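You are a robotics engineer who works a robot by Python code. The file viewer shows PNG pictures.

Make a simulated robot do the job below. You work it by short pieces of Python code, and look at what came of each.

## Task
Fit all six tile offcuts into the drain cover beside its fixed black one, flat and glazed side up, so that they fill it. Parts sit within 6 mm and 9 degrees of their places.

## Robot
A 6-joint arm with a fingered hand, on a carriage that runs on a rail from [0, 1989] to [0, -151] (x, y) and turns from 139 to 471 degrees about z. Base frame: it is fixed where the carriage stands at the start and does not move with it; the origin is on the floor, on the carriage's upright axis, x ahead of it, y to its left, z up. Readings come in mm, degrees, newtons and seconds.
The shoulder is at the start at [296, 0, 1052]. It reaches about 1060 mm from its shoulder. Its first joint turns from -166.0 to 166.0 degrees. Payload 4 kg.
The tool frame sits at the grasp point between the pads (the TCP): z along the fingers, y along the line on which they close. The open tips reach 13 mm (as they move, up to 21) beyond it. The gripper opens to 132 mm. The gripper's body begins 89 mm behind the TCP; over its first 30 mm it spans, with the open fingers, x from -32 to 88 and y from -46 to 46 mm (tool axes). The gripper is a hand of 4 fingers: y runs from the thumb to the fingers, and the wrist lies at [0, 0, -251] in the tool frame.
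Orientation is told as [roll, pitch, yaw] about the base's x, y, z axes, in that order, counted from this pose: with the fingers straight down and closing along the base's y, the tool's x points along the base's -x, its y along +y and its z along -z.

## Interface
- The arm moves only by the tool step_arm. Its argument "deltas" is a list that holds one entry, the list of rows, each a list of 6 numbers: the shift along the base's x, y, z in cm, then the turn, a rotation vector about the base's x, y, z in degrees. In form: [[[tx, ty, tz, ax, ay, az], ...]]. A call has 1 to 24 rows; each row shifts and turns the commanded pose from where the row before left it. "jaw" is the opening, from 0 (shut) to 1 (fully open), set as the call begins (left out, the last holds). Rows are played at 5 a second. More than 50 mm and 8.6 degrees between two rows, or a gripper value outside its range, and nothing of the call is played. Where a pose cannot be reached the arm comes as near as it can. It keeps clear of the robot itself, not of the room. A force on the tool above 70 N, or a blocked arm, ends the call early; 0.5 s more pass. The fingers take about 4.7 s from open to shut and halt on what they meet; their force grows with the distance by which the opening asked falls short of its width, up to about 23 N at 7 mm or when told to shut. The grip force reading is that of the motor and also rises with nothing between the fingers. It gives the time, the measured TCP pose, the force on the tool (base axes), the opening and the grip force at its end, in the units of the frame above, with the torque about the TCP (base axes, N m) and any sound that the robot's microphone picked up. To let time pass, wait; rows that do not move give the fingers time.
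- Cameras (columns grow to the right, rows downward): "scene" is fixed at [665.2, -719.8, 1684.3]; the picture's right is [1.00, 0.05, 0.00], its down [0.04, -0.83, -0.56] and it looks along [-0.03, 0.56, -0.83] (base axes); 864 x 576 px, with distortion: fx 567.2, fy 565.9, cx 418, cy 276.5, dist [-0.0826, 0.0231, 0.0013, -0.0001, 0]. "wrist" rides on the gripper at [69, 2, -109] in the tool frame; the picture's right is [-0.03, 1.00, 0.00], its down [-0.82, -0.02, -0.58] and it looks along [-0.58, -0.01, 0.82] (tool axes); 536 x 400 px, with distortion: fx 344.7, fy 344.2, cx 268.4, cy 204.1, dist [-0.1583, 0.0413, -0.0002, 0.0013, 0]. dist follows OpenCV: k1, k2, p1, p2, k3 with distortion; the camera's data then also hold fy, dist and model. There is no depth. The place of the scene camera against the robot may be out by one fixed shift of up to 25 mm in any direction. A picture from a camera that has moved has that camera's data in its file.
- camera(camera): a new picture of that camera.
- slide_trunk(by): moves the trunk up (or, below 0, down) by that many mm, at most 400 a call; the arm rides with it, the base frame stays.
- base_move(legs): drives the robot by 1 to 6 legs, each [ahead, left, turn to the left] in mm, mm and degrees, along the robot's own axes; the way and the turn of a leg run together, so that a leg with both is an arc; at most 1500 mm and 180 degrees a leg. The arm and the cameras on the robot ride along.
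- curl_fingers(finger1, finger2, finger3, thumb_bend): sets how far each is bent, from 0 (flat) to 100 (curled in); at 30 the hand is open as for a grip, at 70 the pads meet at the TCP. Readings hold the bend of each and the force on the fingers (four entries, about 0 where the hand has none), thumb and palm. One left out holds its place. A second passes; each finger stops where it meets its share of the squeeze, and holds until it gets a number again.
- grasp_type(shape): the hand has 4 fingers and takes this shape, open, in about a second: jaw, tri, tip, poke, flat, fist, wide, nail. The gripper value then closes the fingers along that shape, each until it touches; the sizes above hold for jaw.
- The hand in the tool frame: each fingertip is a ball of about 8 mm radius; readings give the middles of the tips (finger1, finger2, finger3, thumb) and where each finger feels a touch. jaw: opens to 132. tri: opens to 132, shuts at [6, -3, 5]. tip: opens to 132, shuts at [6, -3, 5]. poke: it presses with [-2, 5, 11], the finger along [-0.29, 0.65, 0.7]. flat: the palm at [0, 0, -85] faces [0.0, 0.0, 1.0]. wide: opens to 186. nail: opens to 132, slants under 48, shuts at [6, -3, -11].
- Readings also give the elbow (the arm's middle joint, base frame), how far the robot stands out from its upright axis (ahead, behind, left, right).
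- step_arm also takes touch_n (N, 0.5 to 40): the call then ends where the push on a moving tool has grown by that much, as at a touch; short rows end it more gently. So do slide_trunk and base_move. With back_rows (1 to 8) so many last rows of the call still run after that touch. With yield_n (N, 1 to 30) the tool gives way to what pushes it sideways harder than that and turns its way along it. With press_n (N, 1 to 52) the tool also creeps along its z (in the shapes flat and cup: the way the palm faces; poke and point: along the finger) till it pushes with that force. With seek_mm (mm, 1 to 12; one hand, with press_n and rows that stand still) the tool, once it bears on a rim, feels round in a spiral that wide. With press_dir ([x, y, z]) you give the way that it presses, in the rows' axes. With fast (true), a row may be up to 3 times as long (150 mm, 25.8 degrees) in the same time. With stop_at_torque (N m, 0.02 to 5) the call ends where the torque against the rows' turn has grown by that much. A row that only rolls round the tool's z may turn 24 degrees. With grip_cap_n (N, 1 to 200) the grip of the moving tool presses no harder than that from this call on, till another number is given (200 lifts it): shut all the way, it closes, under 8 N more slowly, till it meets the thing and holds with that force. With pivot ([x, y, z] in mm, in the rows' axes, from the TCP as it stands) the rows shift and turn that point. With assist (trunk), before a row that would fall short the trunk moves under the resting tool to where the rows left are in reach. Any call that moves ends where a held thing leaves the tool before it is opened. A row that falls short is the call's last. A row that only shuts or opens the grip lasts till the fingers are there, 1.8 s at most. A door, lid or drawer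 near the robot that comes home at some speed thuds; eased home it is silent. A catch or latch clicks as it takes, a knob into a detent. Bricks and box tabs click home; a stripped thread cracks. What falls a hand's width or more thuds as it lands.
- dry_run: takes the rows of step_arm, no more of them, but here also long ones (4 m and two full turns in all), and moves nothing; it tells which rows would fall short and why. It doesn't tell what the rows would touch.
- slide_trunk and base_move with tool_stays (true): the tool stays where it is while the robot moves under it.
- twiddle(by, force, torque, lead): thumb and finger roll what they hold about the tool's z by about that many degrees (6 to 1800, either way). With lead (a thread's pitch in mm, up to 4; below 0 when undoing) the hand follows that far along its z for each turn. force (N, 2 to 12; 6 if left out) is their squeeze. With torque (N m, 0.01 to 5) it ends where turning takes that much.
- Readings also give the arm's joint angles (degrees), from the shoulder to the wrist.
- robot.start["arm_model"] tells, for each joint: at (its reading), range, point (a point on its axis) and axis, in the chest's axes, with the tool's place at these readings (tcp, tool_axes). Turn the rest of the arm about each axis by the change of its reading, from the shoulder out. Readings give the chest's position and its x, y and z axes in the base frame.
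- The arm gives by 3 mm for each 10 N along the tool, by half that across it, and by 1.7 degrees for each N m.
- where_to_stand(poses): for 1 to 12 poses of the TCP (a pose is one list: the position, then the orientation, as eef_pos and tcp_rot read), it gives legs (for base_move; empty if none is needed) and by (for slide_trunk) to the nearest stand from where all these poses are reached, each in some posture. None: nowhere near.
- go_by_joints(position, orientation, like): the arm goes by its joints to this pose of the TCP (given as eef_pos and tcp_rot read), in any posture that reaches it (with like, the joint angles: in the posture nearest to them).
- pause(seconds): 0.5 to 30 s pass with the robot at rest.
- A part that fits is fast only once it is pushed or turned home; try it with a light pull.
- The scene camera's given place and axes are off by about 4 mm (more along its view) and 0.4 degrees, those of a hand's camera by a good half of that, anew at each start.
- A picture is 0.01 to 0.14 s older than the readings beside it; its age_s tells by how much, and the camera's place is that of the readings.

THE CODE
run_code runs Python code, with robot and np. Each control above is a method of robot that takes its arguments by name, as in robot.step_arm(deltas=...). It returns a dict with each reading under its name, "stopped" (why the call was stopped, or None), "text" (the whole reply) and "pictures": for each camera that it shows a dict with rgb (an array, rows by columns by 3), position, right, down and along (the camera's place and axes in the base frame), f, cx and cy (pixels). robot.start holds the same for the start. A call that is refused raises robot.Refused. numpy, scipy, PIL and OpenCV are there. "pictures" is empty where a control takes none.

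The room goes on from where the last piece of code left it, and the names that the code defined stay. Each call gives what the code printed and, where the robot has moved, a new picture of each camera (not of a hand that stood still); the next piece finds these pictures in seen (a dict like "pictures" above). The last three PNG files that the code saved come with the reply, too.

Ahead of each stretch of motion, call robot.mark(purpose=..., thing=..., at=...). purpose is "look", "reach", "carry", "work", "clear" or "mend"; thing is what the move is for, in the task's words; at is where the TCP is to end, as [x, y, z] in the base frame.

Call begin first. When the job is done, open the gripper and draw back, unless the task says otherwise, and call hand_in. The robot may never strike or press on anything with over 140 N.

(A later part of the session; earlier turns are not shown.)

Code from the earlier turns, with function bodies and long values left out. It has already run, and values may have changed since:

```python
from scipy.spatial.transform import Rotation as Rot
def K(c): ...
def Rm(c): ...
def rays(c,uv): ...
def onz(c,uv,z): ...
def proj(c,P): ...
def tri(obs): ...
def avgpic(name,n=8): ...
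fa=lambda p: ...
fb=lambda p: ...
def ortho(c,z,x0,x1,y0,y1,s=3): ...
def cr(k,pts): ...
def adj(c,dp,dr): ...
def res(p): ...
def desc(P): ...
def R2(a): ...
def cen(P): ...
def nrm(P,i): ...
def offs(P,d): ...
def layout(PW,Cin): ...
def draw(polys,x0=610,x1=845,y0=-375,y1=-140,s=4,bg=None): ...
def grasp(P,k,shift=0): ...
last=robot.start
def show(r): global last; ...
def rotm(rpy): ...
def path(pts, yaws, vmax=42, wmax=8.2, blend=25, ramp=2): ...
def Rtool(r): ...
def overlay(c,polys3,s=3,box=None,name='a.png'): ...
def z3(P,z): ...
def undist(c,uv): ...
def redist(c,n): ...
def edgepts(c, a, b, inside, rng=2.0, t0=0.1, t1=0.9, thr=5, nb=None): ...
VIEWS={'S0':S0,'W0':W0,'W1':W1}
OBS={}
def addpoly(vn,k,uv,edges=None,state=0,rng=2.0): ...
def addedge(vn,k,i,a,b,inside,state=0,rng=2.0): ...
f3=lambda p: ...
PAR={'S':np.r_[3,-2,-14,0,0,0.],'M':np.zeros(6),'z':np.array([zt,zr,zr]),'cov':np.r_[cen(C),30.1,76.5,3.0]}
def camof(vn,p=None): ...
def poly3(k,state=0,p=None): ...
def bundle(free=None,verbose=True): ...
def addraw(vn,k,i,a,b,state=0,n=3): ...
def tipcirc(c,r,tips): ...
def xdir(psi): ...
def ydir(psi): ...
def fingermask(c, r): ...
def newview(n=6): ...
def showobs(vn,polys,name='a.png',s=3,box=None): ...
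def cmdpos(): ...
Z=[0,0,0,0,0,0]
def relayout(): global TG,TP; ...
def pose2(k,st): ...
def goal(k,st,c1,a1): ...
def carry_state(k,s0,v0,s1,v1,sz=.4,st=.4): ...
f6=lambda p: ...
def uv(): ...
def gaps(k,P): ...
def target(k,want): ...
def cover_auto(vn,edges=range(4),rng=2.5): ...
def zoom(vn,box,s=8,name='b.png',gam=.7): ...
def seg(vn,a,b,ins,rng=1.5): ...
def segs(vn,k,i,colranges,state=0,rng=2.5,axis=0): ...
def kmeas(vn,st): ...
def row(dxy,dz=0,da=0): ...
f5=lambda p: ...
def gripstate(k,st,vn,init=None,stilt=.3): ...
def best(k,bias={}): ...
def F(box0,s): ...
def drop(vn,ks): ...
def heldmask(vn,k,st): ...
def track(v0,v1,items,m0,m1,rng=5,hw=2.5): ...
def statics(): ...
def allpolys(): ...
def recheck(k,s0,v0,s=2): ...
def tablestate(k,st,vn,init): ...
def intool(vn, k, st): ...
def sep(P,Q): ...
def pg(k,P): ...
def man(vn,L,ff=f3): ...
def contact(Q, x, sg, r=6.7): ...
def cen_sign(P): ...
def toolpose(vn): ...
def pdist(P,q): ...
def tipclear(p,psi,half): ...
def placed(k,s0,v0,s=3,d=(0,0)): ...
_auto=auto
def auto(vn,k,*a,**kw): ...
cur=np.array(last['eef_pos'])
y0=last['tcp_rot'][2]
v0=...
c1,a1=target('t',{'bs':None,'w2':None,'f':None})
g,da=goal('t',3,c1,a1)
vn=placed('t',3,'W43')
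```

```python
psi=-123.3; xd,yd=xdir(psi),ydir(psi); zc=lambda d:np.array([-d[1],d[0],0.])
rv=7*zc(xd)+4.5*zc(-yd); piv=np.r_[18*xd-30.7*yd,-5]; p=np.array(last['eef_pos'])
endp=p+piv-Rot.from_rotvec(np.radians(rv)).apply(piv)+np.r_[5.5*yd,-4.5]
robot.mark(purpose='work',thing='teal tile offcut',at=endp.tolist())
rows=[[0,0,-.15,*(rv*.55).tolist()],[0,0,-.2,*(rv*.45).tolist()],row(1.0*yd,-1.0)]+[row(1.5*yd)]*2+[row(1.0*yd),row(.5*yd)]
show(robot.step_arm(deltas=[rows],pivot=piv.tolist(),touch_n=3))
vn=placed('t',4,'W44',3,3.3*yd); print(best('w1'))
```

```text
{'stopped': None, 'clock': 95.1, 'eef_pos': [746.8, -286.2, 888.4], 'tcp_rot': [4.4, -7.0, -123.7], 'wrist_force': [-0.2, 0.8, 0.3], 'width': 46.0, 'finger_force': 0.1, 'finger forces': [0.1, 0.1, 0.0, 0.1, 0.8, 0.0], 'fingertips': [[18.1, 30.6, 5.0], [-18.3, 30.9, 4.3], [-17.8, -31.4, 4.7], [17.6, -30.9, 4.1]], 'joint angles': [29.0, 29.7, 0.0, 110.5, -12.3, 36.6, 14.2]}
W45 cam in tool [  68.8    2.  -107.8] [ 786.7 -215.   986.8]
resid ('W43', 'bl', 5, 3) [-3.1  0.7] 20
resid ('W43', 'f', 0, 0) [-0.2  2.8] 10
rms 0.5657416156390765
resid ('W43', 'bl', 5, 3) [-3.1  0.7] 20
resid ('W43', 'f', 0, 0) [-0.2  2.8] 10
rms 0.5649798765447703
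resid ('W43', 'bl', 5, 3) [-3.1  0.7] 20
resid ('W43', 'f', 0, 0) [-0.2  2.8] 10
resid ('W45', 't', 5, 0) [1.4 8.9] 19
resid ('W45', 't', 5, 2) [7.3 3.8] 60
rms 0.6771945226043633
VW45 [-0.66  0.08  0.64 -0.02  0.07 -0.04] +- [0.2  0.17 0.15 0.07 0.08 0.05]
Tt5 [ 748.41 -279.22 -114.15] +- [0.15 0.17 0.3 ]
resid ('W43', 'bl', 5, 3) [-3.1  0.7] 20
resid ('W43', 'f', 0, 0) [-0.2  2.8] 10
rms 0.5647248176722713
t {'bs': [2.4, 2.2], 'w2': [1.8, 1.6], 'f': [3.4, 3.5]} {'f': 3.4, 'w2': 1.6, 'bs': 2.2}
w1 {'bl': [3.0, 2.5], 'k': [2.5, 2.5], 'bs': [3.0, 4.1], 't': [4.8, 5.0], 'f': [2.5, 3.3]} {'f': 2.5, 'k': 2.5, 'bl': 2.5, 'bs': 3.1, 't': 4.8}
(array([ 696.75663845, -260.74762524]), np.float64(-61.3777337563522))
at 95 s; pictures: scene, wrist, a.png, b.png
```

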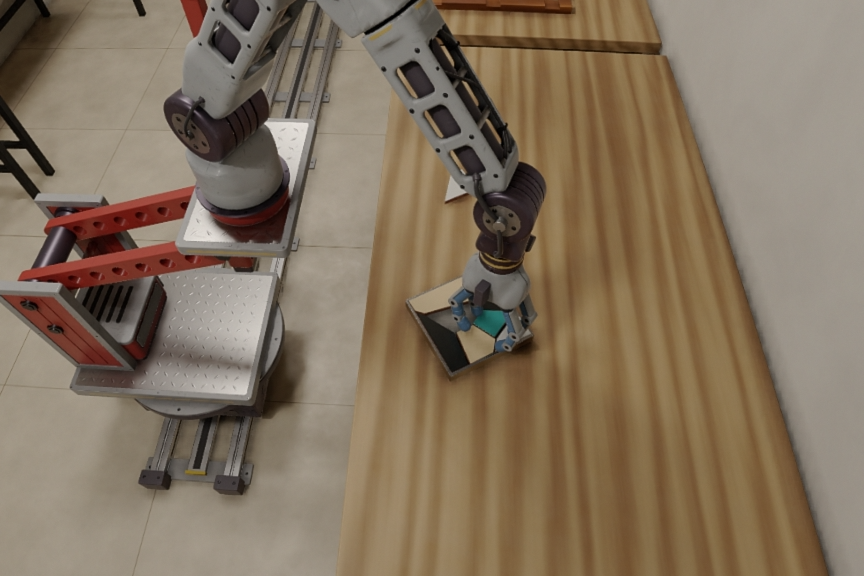

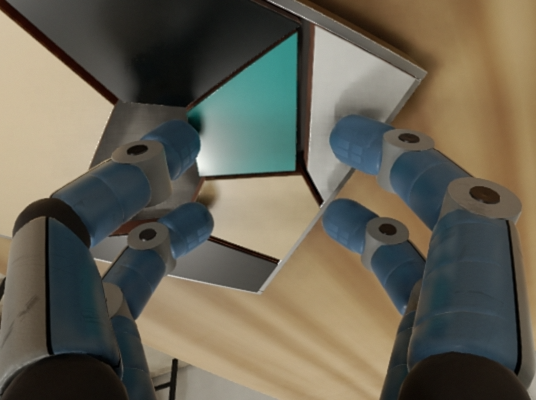

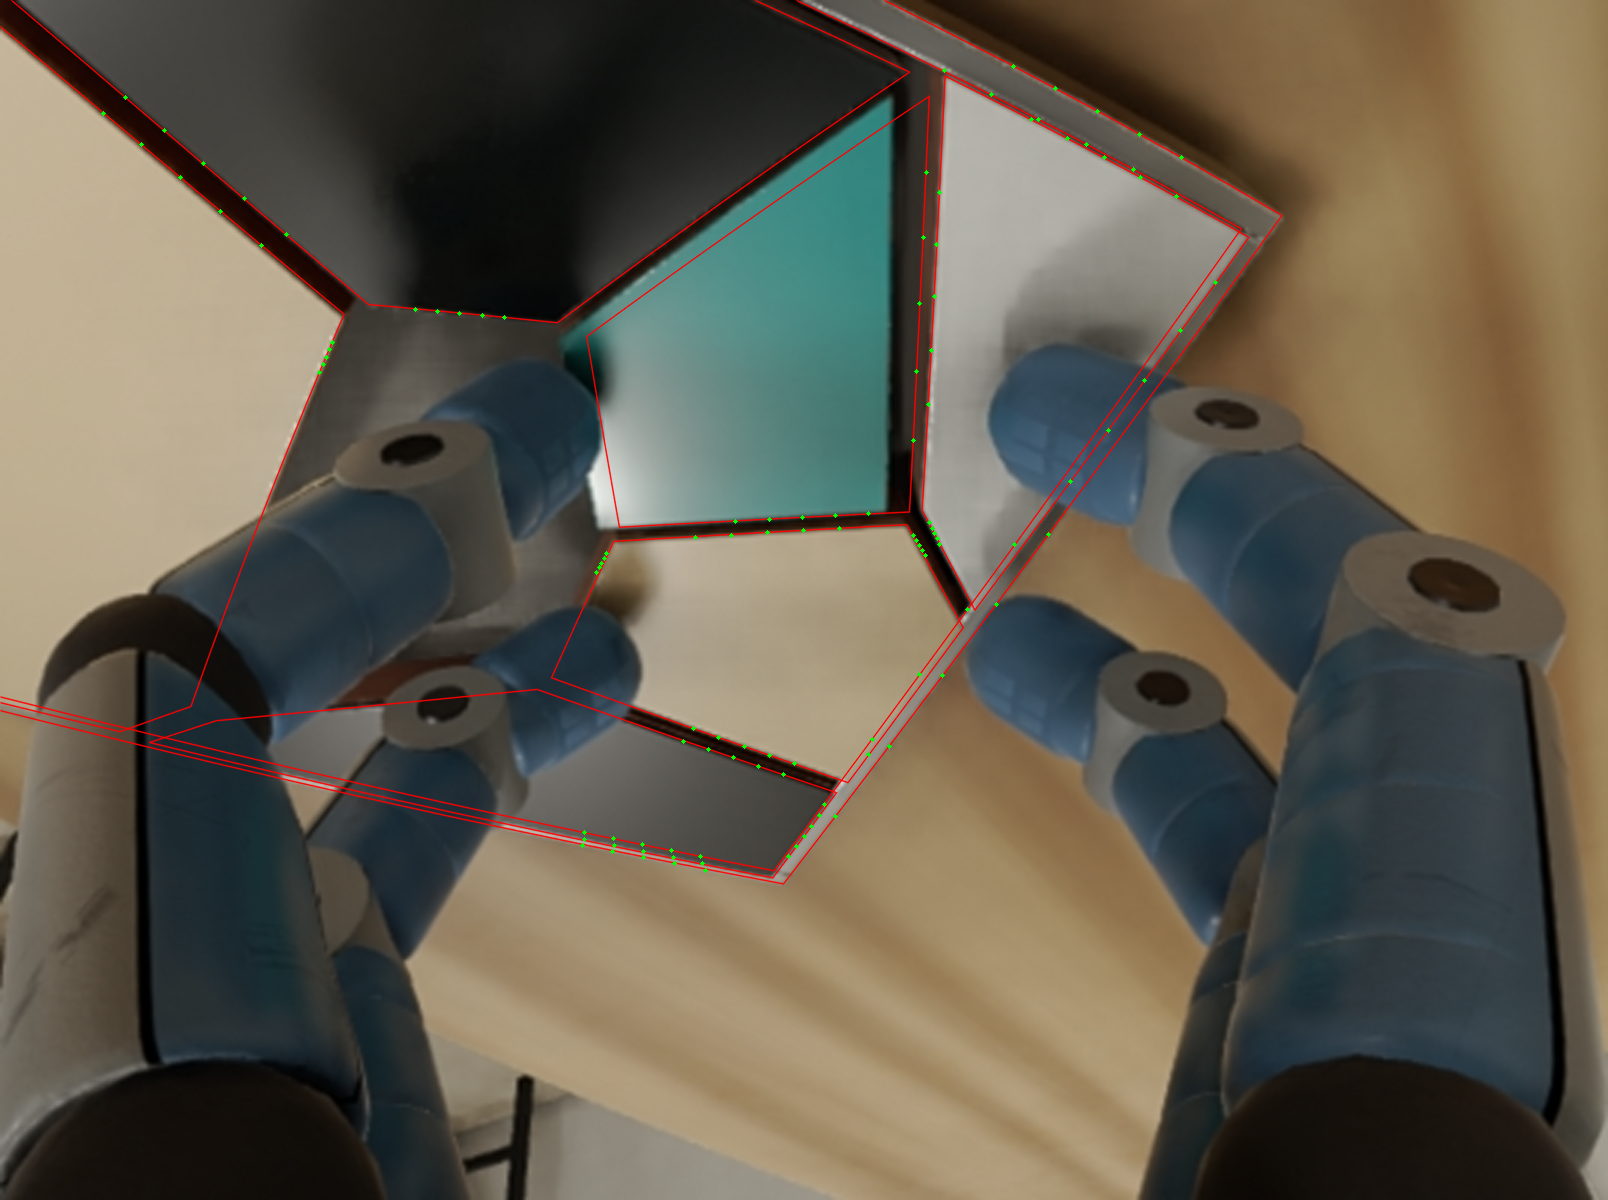

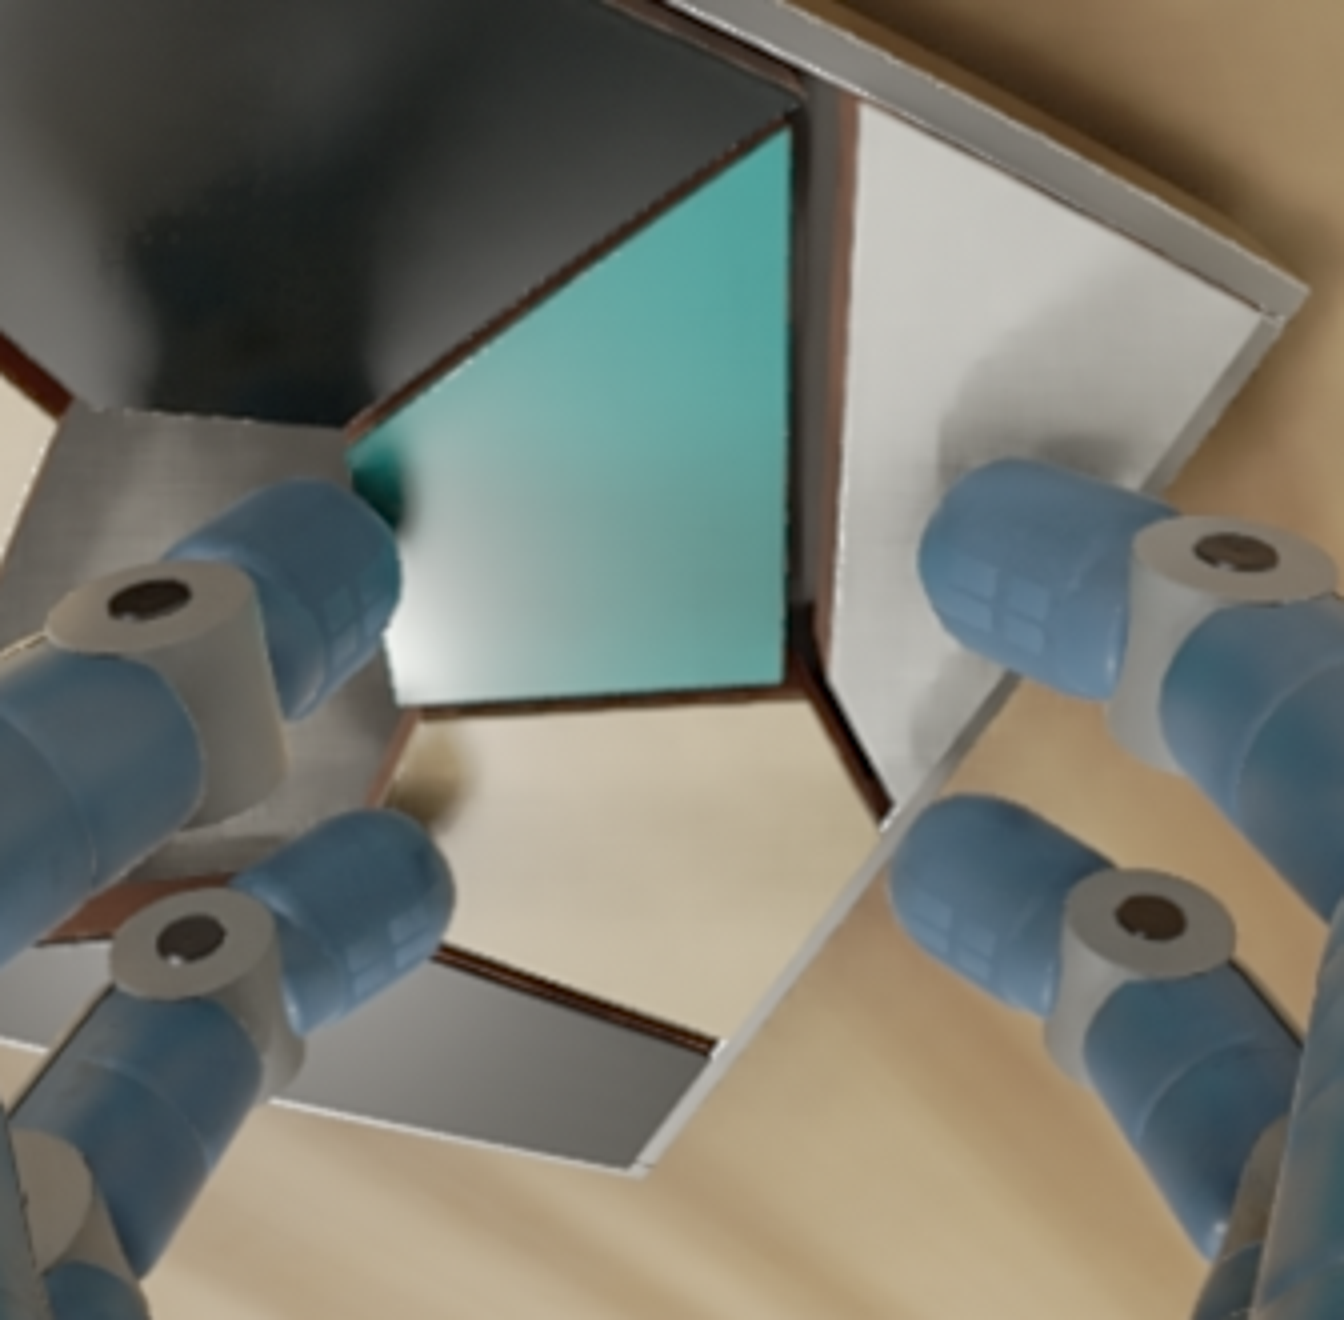

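```python
drop('W45',('t',)); PAR['Tt5']=PAR['Tt4']+np.r_[.3*yd,0]; auto('W45','t',5,[0,2,3],rng=3); bundle(['Tt5'],False); pg('t',poly3('t',5))
show(robot.step_arm(deltas=[[row(1.1*yd,-.6),row(1.1*yd,-.3),row(1.0*yd)]],touch_n=3))
vn=placed('t',5,'W45',3,2.5*yd); print(best('w1'))
```

```text
resid ('W43', 'bl', 5, 3) [-3.1  0.7] 20
resid ('W43', 'f', 0, 0) [-0.2  2.8] 10
rms 0.5652048260220581
t {'bs': [2.0, 2.5], 'w2': [5.0, 5.8], 'f': [0.9, 1.8]} {'f': 0.9, 'w2': 5.0, 'bs': 2.0}
{'stopped': None, 'clock': 96.2, 'eef_pos': [749.4, -287.8, 887.9], 'tcp_rot': [4.4, -7.0, -123.7], 'wrist_force': [-0.5, 0.9, 0.1], 'width': 46.9, 'finger_force': 0.1, 'finger forces': [0.0, 0.0, 0.0, 0.0, 1.0, 0.1], 'fingertips': [[18.1, 30.6, 5.0], [-18.3, 30.9, 4.3], [-17.8, -31.4, 4.7], [17.6, -30.9, 4.1]], 'joint angles': [29.0, 30.1, 0.0, 109.9, -12.2, 36.8, 14.0]}
W46 cam in tool [  68.8    1.6 -107.8] [ 789.  -216.4  986.3]
resid ('W43', 'bl', 5, 3) [-3.1  0.7] 20
resid ('W43', 'f', 0, 0) [-0.2  2.8] 10
rms 0.5581203235431753
resid ('W43', 'bl', 5, 3) [-3.1  0.7] 20
resid ('W43', 'f', 0, 0) [-0.2  2.8] 10
rms 0.5623216384686649
resid ('W43', 'bl', 5, 3) [-3.1  0.7] 20
resid ('W43', 'f', 0, 0) [-0.2  2.8] 10
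rms 0.5656393584962347
VW46 [-0.41 -0.63  0.45 -0.11 -0.01 -0.07] +- [0.19 0.18 0.15 0.07 0.08 0.05]
Tt6 [ 748.29 -279.07 -112.92] +- [0.11 0.11 0.2 ]
resid ('W43', 'bl', 5, 3) [-3.1  0.7] 20
resid ('W43', 'f', 0, 0) [-0.2  2.8] 10
rms 0.5655994972388552
t {'bs': [2.0, 2.7], 'w2': [1.7, 2.8], 'f': [2.4, 3.6]} {'f': 2.4, 'w2': 1.7, 'bs': 2.0}
w1 {'bl': [3.0, 2.5], 'k': [2.5, 2.5], 'bs': [3.0, 4.1], 't': [4.8, 4.4], 'f': [2.5, 3.3]} {'f': 2.5, 'k': 2.5, 'bl': 2.5, 'bs': 3.1, 't': 4.4}
(array([ 696.75663845, -260.74762524]), np.float64(-61.3777337563522))
at 96 s; pictures: scene, wrist, a.png, b.png
```

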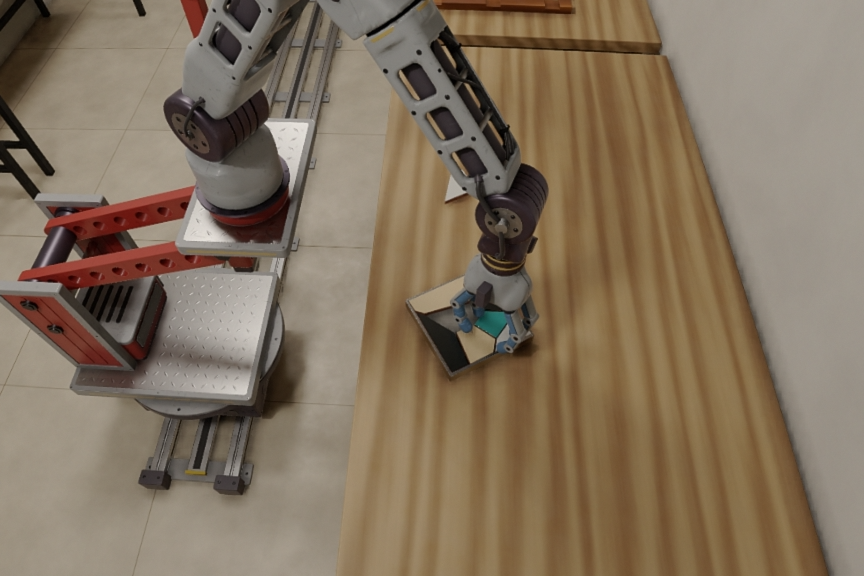

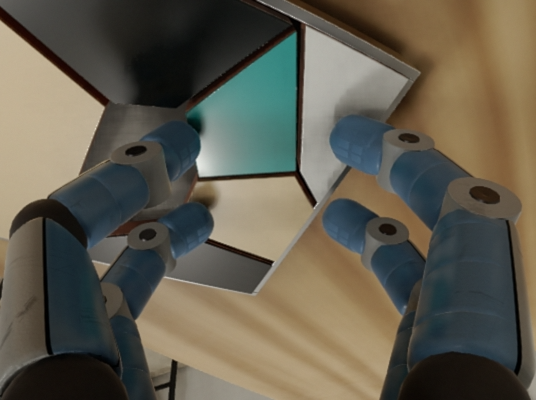

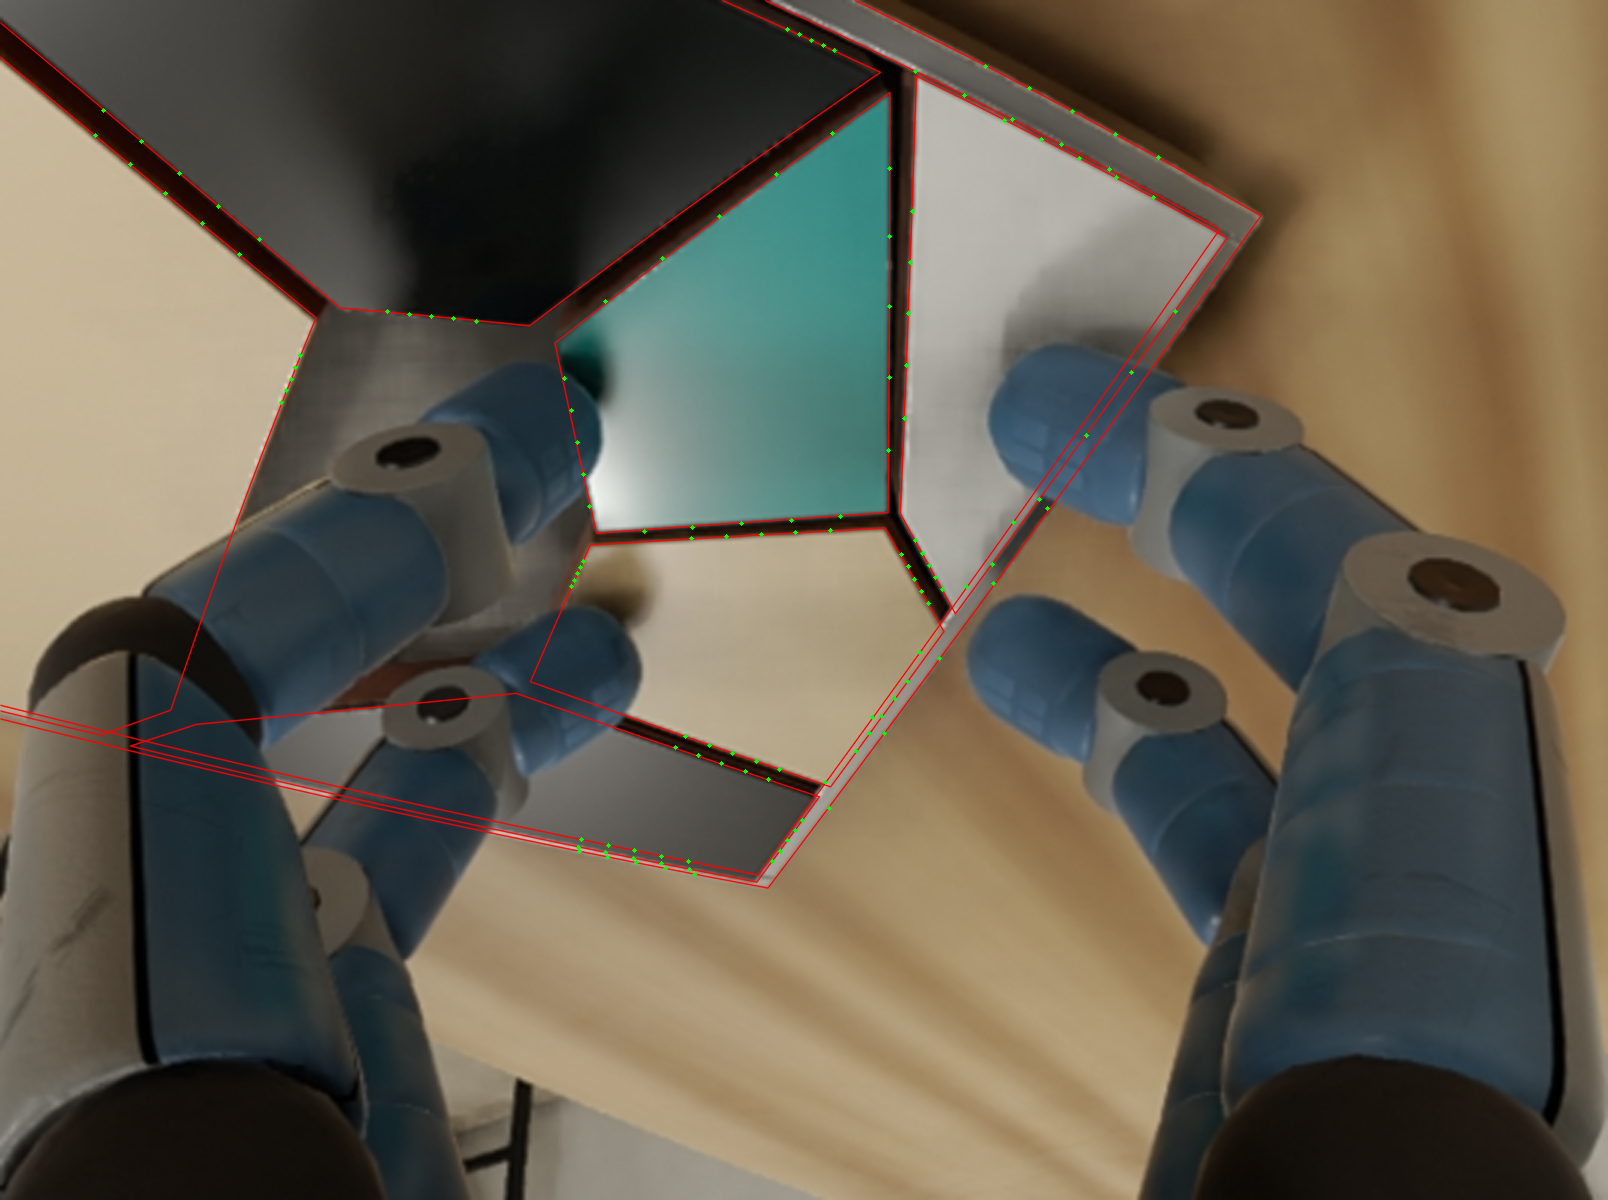

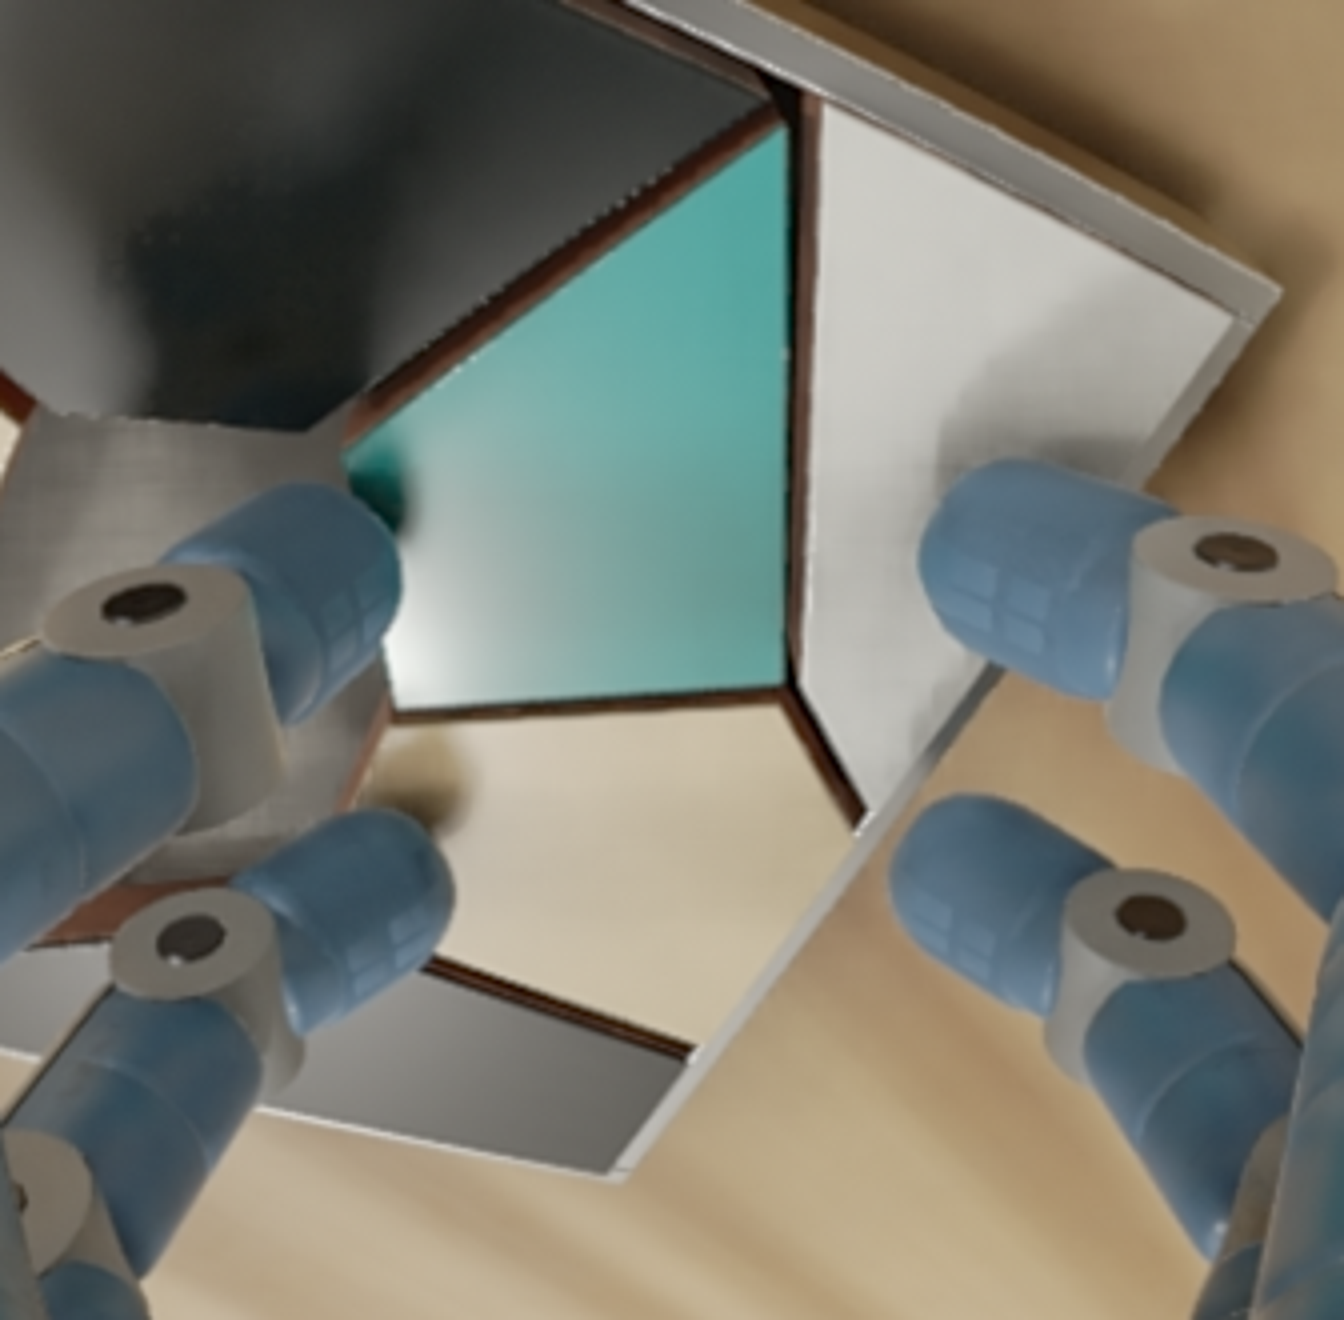

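```python
def grasp4(P,psi,x0):
    c=cen(P); Q=np.c_[(P-c)@xdir(psi),(P-c)@ydir(psi)]; C_=np.array([contact(Q,x0+sx,sg) for sx in(18,-18) for sg in(1,-1)])
    y0=.7*(C_[2,0]-C_[3,0])/2+.3*(C_[0,0]-C_[1,0])/2; print(C_.round(1).tolist(),y0)
    return c+x0*xdir(psi)+y0*ydir(psi)
psi=-86; g=grasp4(poly3('w1')[:,:2],psi,5)
robot.mark(purpose='reach',thing='large white tile offcut',at=[float(g[0]),float(g[1]),864.])
cur=cmdpos()
rows=[row(-.8*yd,2)]+path([cur+np.r_[-.8*yd,2],cur+np.r_[-1*yd,30],[g[0],g[1],910]],[-123.3,-123.3,psi],ramp=1,blend=15,vmax=38)
# blend the un-tilting into the rows
n=len(rows); Ra=Rot.from_rotvec(np.radians(rv))*rotm([0,0,-123.3]); Rb=rotm([0,0,psi]); tot=np.degrees((Rb*Ra.inv()).as_rotvec())
wts=np.array([abs(r[5]) for r in rows]); wts/=wts.sum()
for r,w_ in zip(rows,wts): r[3:]=(tot*w_).tolist()
show(robot.step_arm(deltas=[rows],jaw=58/132))
vn=newview(); auto(vn,'w1',rng=8)
for key in [('W43','bl',5,3),('W43','f',0,0)]: OBS[key]=(OBS[key][0],3,0)
bundle(['V'+vn,'Pw1'],False); auto(vn,'w1',rng=5); bundle(['V'+vn,'Pw1']); print(desc(poly3('w1')[:,:2]))
showobs(vn,[poly3('w1')]+allpolys(),s=2)
```

```text
[[26.0, 24.5], [19.7, 12.4], [29.1, -1.8], [27.6, 12.4]] 1.4446969194837547
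{'stopped': None, 'clock': 99.1, 'eef_pos': [694.8, 37.4, 910.1], 'tcp_rot': [0.0, 0.1, -86.2], 'wrist_force': [-0.2, -1.1, 0.7], 'width': 58.0, 'finger_force': 0.1, 'finger forces': [0.0, 0.1, 0.1, 0.0, 0.0, 0.0], 'fingertips': [[17.9, 37.0, 4.7], [-18.6, 37.7, 5.6], [-17.8, -36.2, 5.2], [17.6, -37.0, 5.0]], 'joint angles': [-5.3, 16.0, 0.0, 129.5, 0.1, 34.5, 1.4]}
W47 cam in tool [  69.1    1.6 -108.8] [ 691.8  106.3 1019. ]
rms 0.5563426437809095
VW47 [-0.03 -0.08  0.18 -0.03  0.   -0.  ] +- [0.34 0.39 0.47 0.1  0.1  0.12]
rms 0.5563407859627232
L [54.1 30.3 30.1 21.9 78.3] dir [  30.5   90.4  118.7 -162.5  -98.1] ang [ 51.4 120.  151.7 101.2 115.6] A 2512
at 99 s; pictures: scene, wrist, a.png
```

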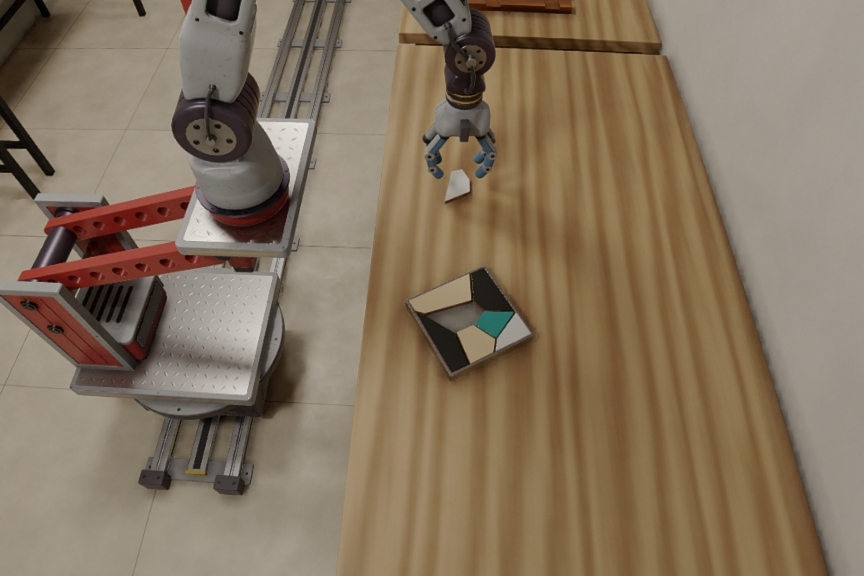

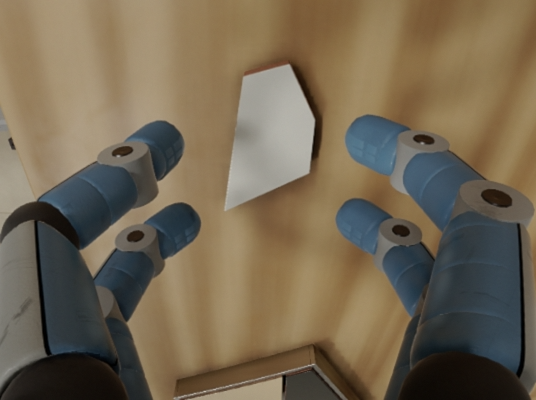

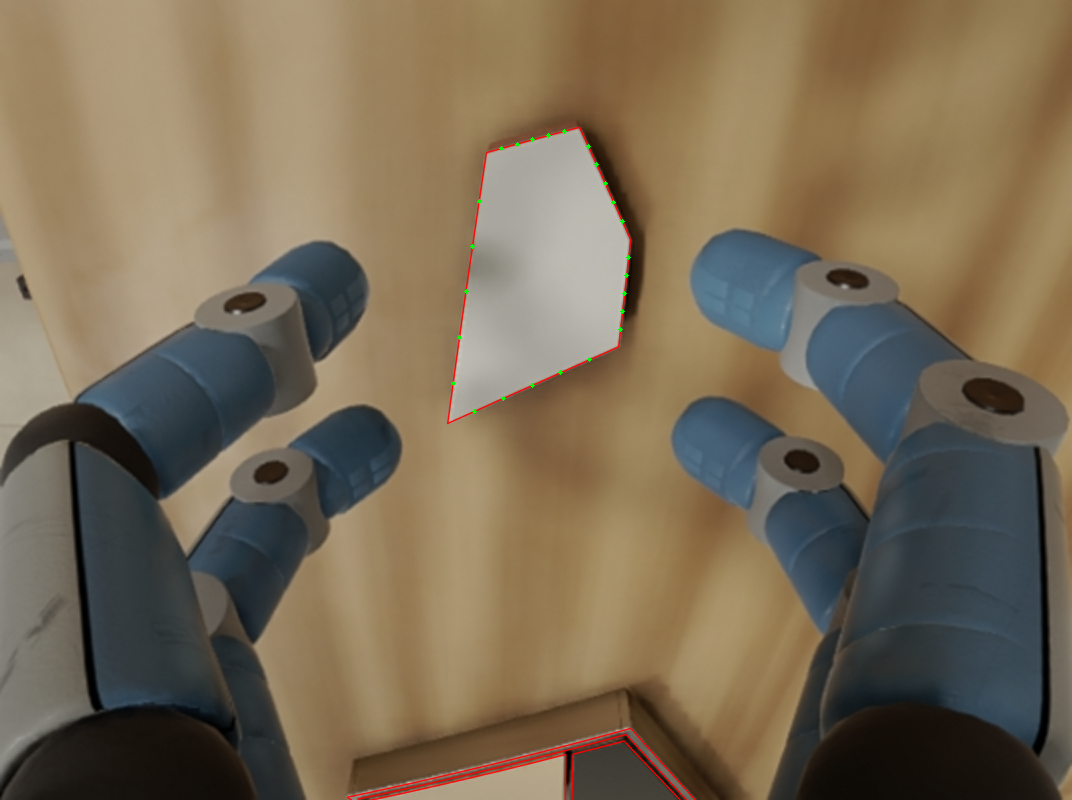

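```python
g=grasp4(poly3('w1')[:,:2],psi,5); cp=cmdpos(); y0=last['tcp_rot'][2]
rows=path([cp,[g[0],g[1],885],[g[0],g[1],867]],[y0,psi,psi],vmax=22,ramp=1)
show(robot.step_arm(deltas=[rows]))
show(robot.step_arm(deltas=[[Z]*4],press_n=3))
vn=newview(); auto(vn,'w1',rng=8); bundle(['V'+vn,'VW47','Pw1']); P=intool(vn,'w1',0); print(P.round(1),cen(P[:,:2])); showobs(vn,[poly3('w1')],s=2)
print([np.round(contact(P[:,:2],sx,sg),1) for sx in(18,-18) for sg in(1,-1)])
```

```text
[[25.8, 24.7], [19.7, 12.1], [28.6, -3.6], [27.4, 12.1]] 1.3017127460490263
{'stopped': None, 'clock': 100.4, 'eef_pos': [696.1, 37.2, 867.1], 'tcp_rot': [0.0, 0.2, -85.8], 'wrist_force': [0.2, 0.5, 0.1], 'width': 58.0, 'finger_force': 0.0, 'finger forces': [0.0, 0.0, 0.0, 0.1, 0.1, 0.1], 'fingertips': [[17.9, 37.0, 4.7], [-18.6, 37.7, 5.6], [-17.8, -36.2, 5.2], [17.6, -37.0, 5.0]], 'joint angles': [-5.1, 21.2, 0.0, 130.9, 0.3, 27.9, 0.6]}
{'stopped': None, 'clock': 101.4, 'eef_pos': [696.1, 37.2, 863.6], 'tcp_rot': [0.0, 0.2, -85.8], 'wrist_force': [-0.3, 0.8, 1.9], 'width': 58.0, 'finger_force': 0.0, 'finger forces': [0.6, 1.5, 0.0, 0.1, 0.1, 0.0], 'fingertips': [[17.9, 37.0, 4.7], [-18.6, 37.7, 5.6], [-17.8, -36.2, 5.2], [17.6, -37.0, 5.0]], 'joint angles': [-5.1, 21.6, 0.0, 131.0, 0.4, 27.3, 0.5]}
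W48 cam in tool [  67.4    0.8 -108.8] [692.  104.1 972.6]
VW48 [-0.13  0.62  0.42  0.02  0.01 -0.02] +- [0.3  0.36 0.4  0.11 0.11 0.11]
VW47 [-0.01 -0.35 -0.14 -0.04  0.    0.01] +- [0.33 0.38 0.44 0.1  0.1  0.11]
rms 0.5554446336703425
[[-44.9 -27.    3.2]
 [-21.   21.3   3.2]
 [  9.   23.2   3.3]
 [ 36.4  10.8   3.4]
 [ 31.4 -10.4   3.4]] [-2.94638752 -0.13404438]
[array([26.5, 24.4]), array([20.2, 12.2]), array([28.2, -3.7]), array([28. , 12.2])]
at 101 s; pictures: scene, wrist, a.png
```

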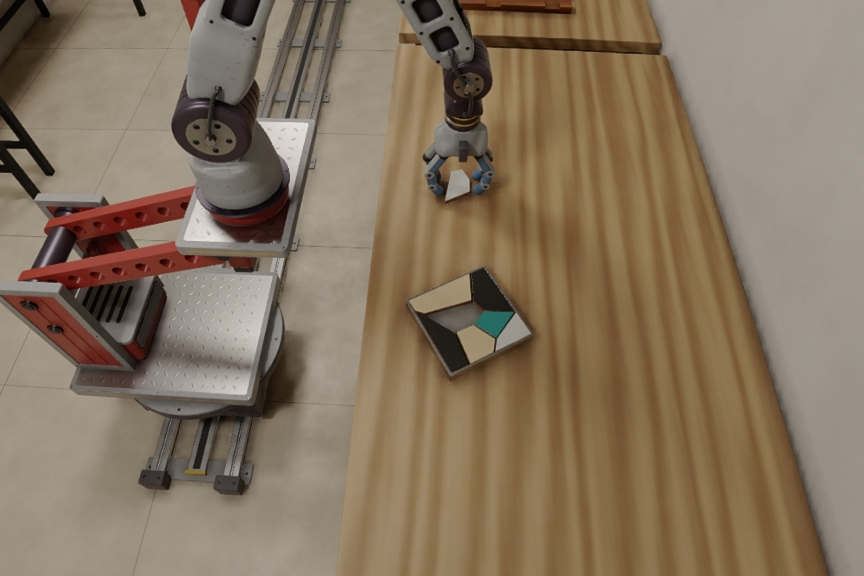

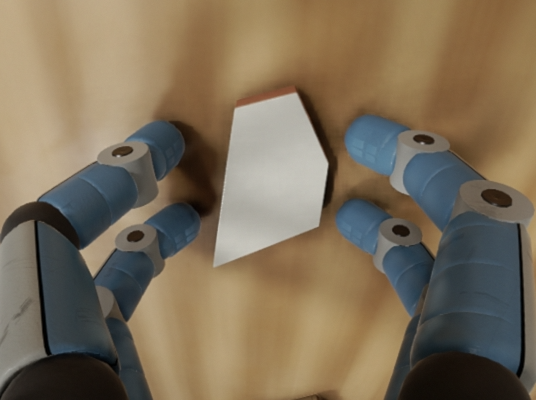

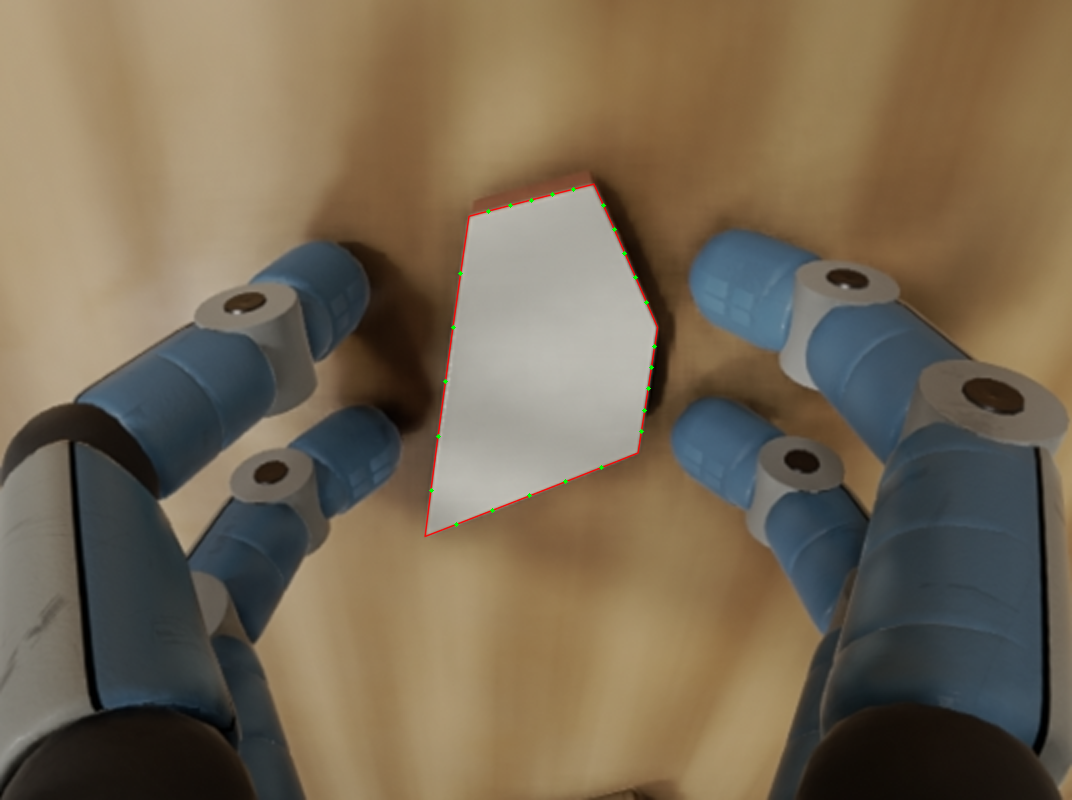

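```python
show(robot.step_arm(deltas=[[row(1.5*xdir(psi)+.5*ydir(psi)),Z,Z,Z]],jaw=0,grip_cap_n=8,press_n=3)); print(last.get('touch'))
v0=newview(); gripstate('w1',1,v0,None,.7); showobs(v0,[poly3('w1',1)],s=2); print(intool(v0,'w1',1).round(1))
relayout(); c1,a1=best('w1'); g,da=goal('w1',1,c1,a1); print(g,da)
```

```text
{'stopped': None, 'clock': 102.7, 'eef_pos': [696.4, 37.5, 864.9], 'tcp_rot': [0.2, 0.0, -85.7], 'wrist_force': [0.3, 0.3, 3.5], 'width': 30.9, 'finger_force': 1.5, 'finger forces': [2.0, 2.3, 0.3, 0.0, 1.1, 0.0], 'fingertips': [[18.2, 24.8, 4.4], [-18.1, 28.0, 5.2], [-17.1, -28.9, 4.3], [18.0, -21.1, 6.3]], 'joint angles': [-5.4, 21.6, 0.0, 131.0, 0.2, 27.3, 1.0]}
[[16.9, 21.6, 9.6], [-19.1, 26.5, 13.2], [-20.3, -23.7, 7.9], [16.5, -16.3, 7.6]]
W49 cam in tool [  69.7    1.6 -109.6] [692.4 107.1 974.5]
rms 0.5558741058659868
Tw11 [706.87  47.19   0.73 860.48  -0.36  -0.27] +- [0.57 0.6  0.22 0.3  0.41 0.49]
VW49 [ 0.    0.   -0.64  0.04  0.02 -0.  ] +- [0.5  0.5  0.46 0.12 0.12 0.12]
rms 0.554183578757864
[[-47.5 -27.9   3.8]
 [-23.1  20.1   3.9]
 [  7.   21.7   4.2]
 [ 34.2   9.    4.4]
 [ 29.  -12.1   4.3]]
gaps [1.8  1.71] rms 0.09
w1 {'bl': [3.0, 3.0], 'k': [3.0, 3.0], 'bs': [3.8, 3.9], 't': [5.0, 4.6], 'f': [3.0, 3.4]} {'f': 3.0, 'k': 3.0, 'bl': 3.0, 'bs': 3.8, 't': 4.6}
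[ 701.35468192 -259.51552029] -62.11236743571508
at 103 s; pictures: scene, wrist, a.png
```

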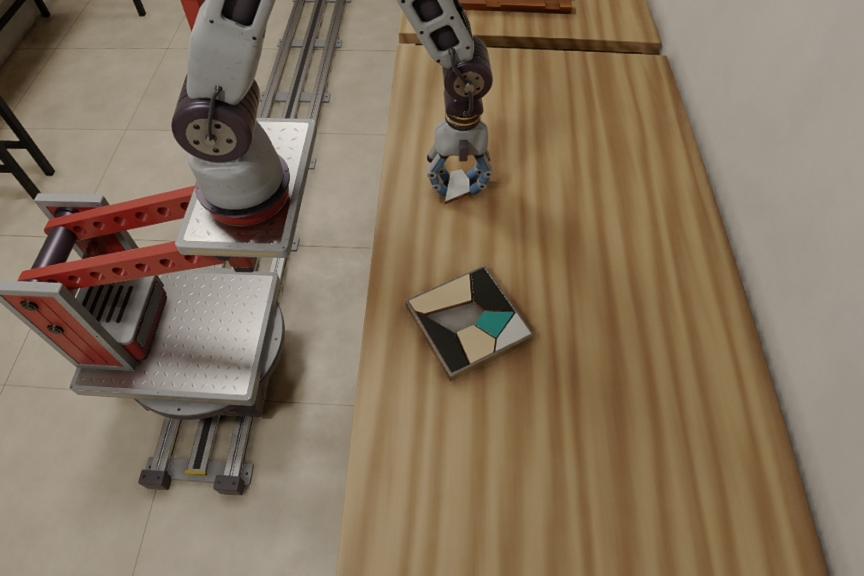

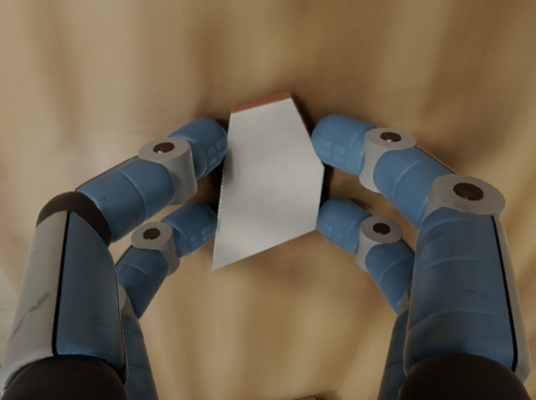

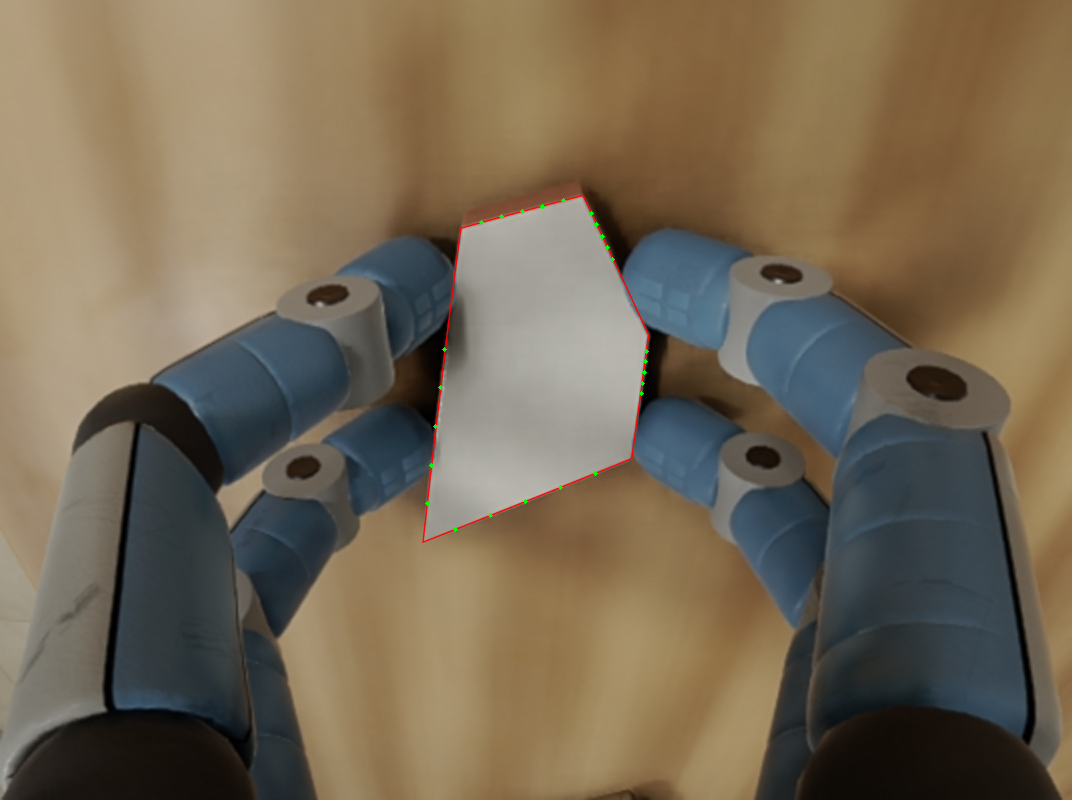

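```python
show(robot.step_arm(deltas=[[Z]*5],jaw=0,press_n=3)); print(last.get('touch'))
v0=newview(); gripstate('w1',2,v0,PAR['Tw11'].copy(),.7); showobs(v0,[poly3('w1',2)],s=2); print(intool(v0,'w1',2).round(1))
g,da=goal('w1',2,c1,a1); print(g,da)
```

```text
{'stopped': None, 'clock': 103.9, 'eef_pos': [696.1, 37.6, 864.5], 'tcp_rot': [0.0, 0.1, -85.7], 'wrist_force': [-0.1, 0.2, 2.4], 'width': 30.1, 'finger_force': 7.4, 'finger forces': [6.7, 7.8, 7.5, 0.0, 6.3, 0.0], 'fingertips': [[18.2, 22.7, 5.5], [-17.6, 25.7, 5.0], [-18.2, -27.4, 4.6], [18.7, -20.1, 4.9]], 'joint angles': [-5.4, 21.7, 0.0, 130.9, 0.2, 27.4, 0.9]}
[[15.5, 18.4, 5.9], [-18.3, 20.7, 6.1], [-19.5, -22.8, 5.7], [16.4, -14.2, 5.1]]
W50 cam in tool [  68.6    1.8 -108.9] [692.8 106.  973.5]
rms 0.5528948972356034
Tw12 [706.55  45.99   0.62 860.4   -0.14  -0.26] +- [0.57 0.59 0.21 0.29 0.39 0.49]
VW50 [ 0.   -0.   -0.34  0.02  0.01 -0.  ] +- [0.5  0.5  0.41 0.12 0.12 0.12]
rms 0.5523248996074335
[[-47.8 -28.2   3.2]
 [-23.4  19.9   3.2]
 [  6.7  21.5   3.3]
 [ 33.9   8.8   3.6]
 [ 28.7 -12.3   3.6]]
[ 702.49289698 -258.94628454] -62.00303758272564
at 104 s; pictures: scene, wrist, a.png
```

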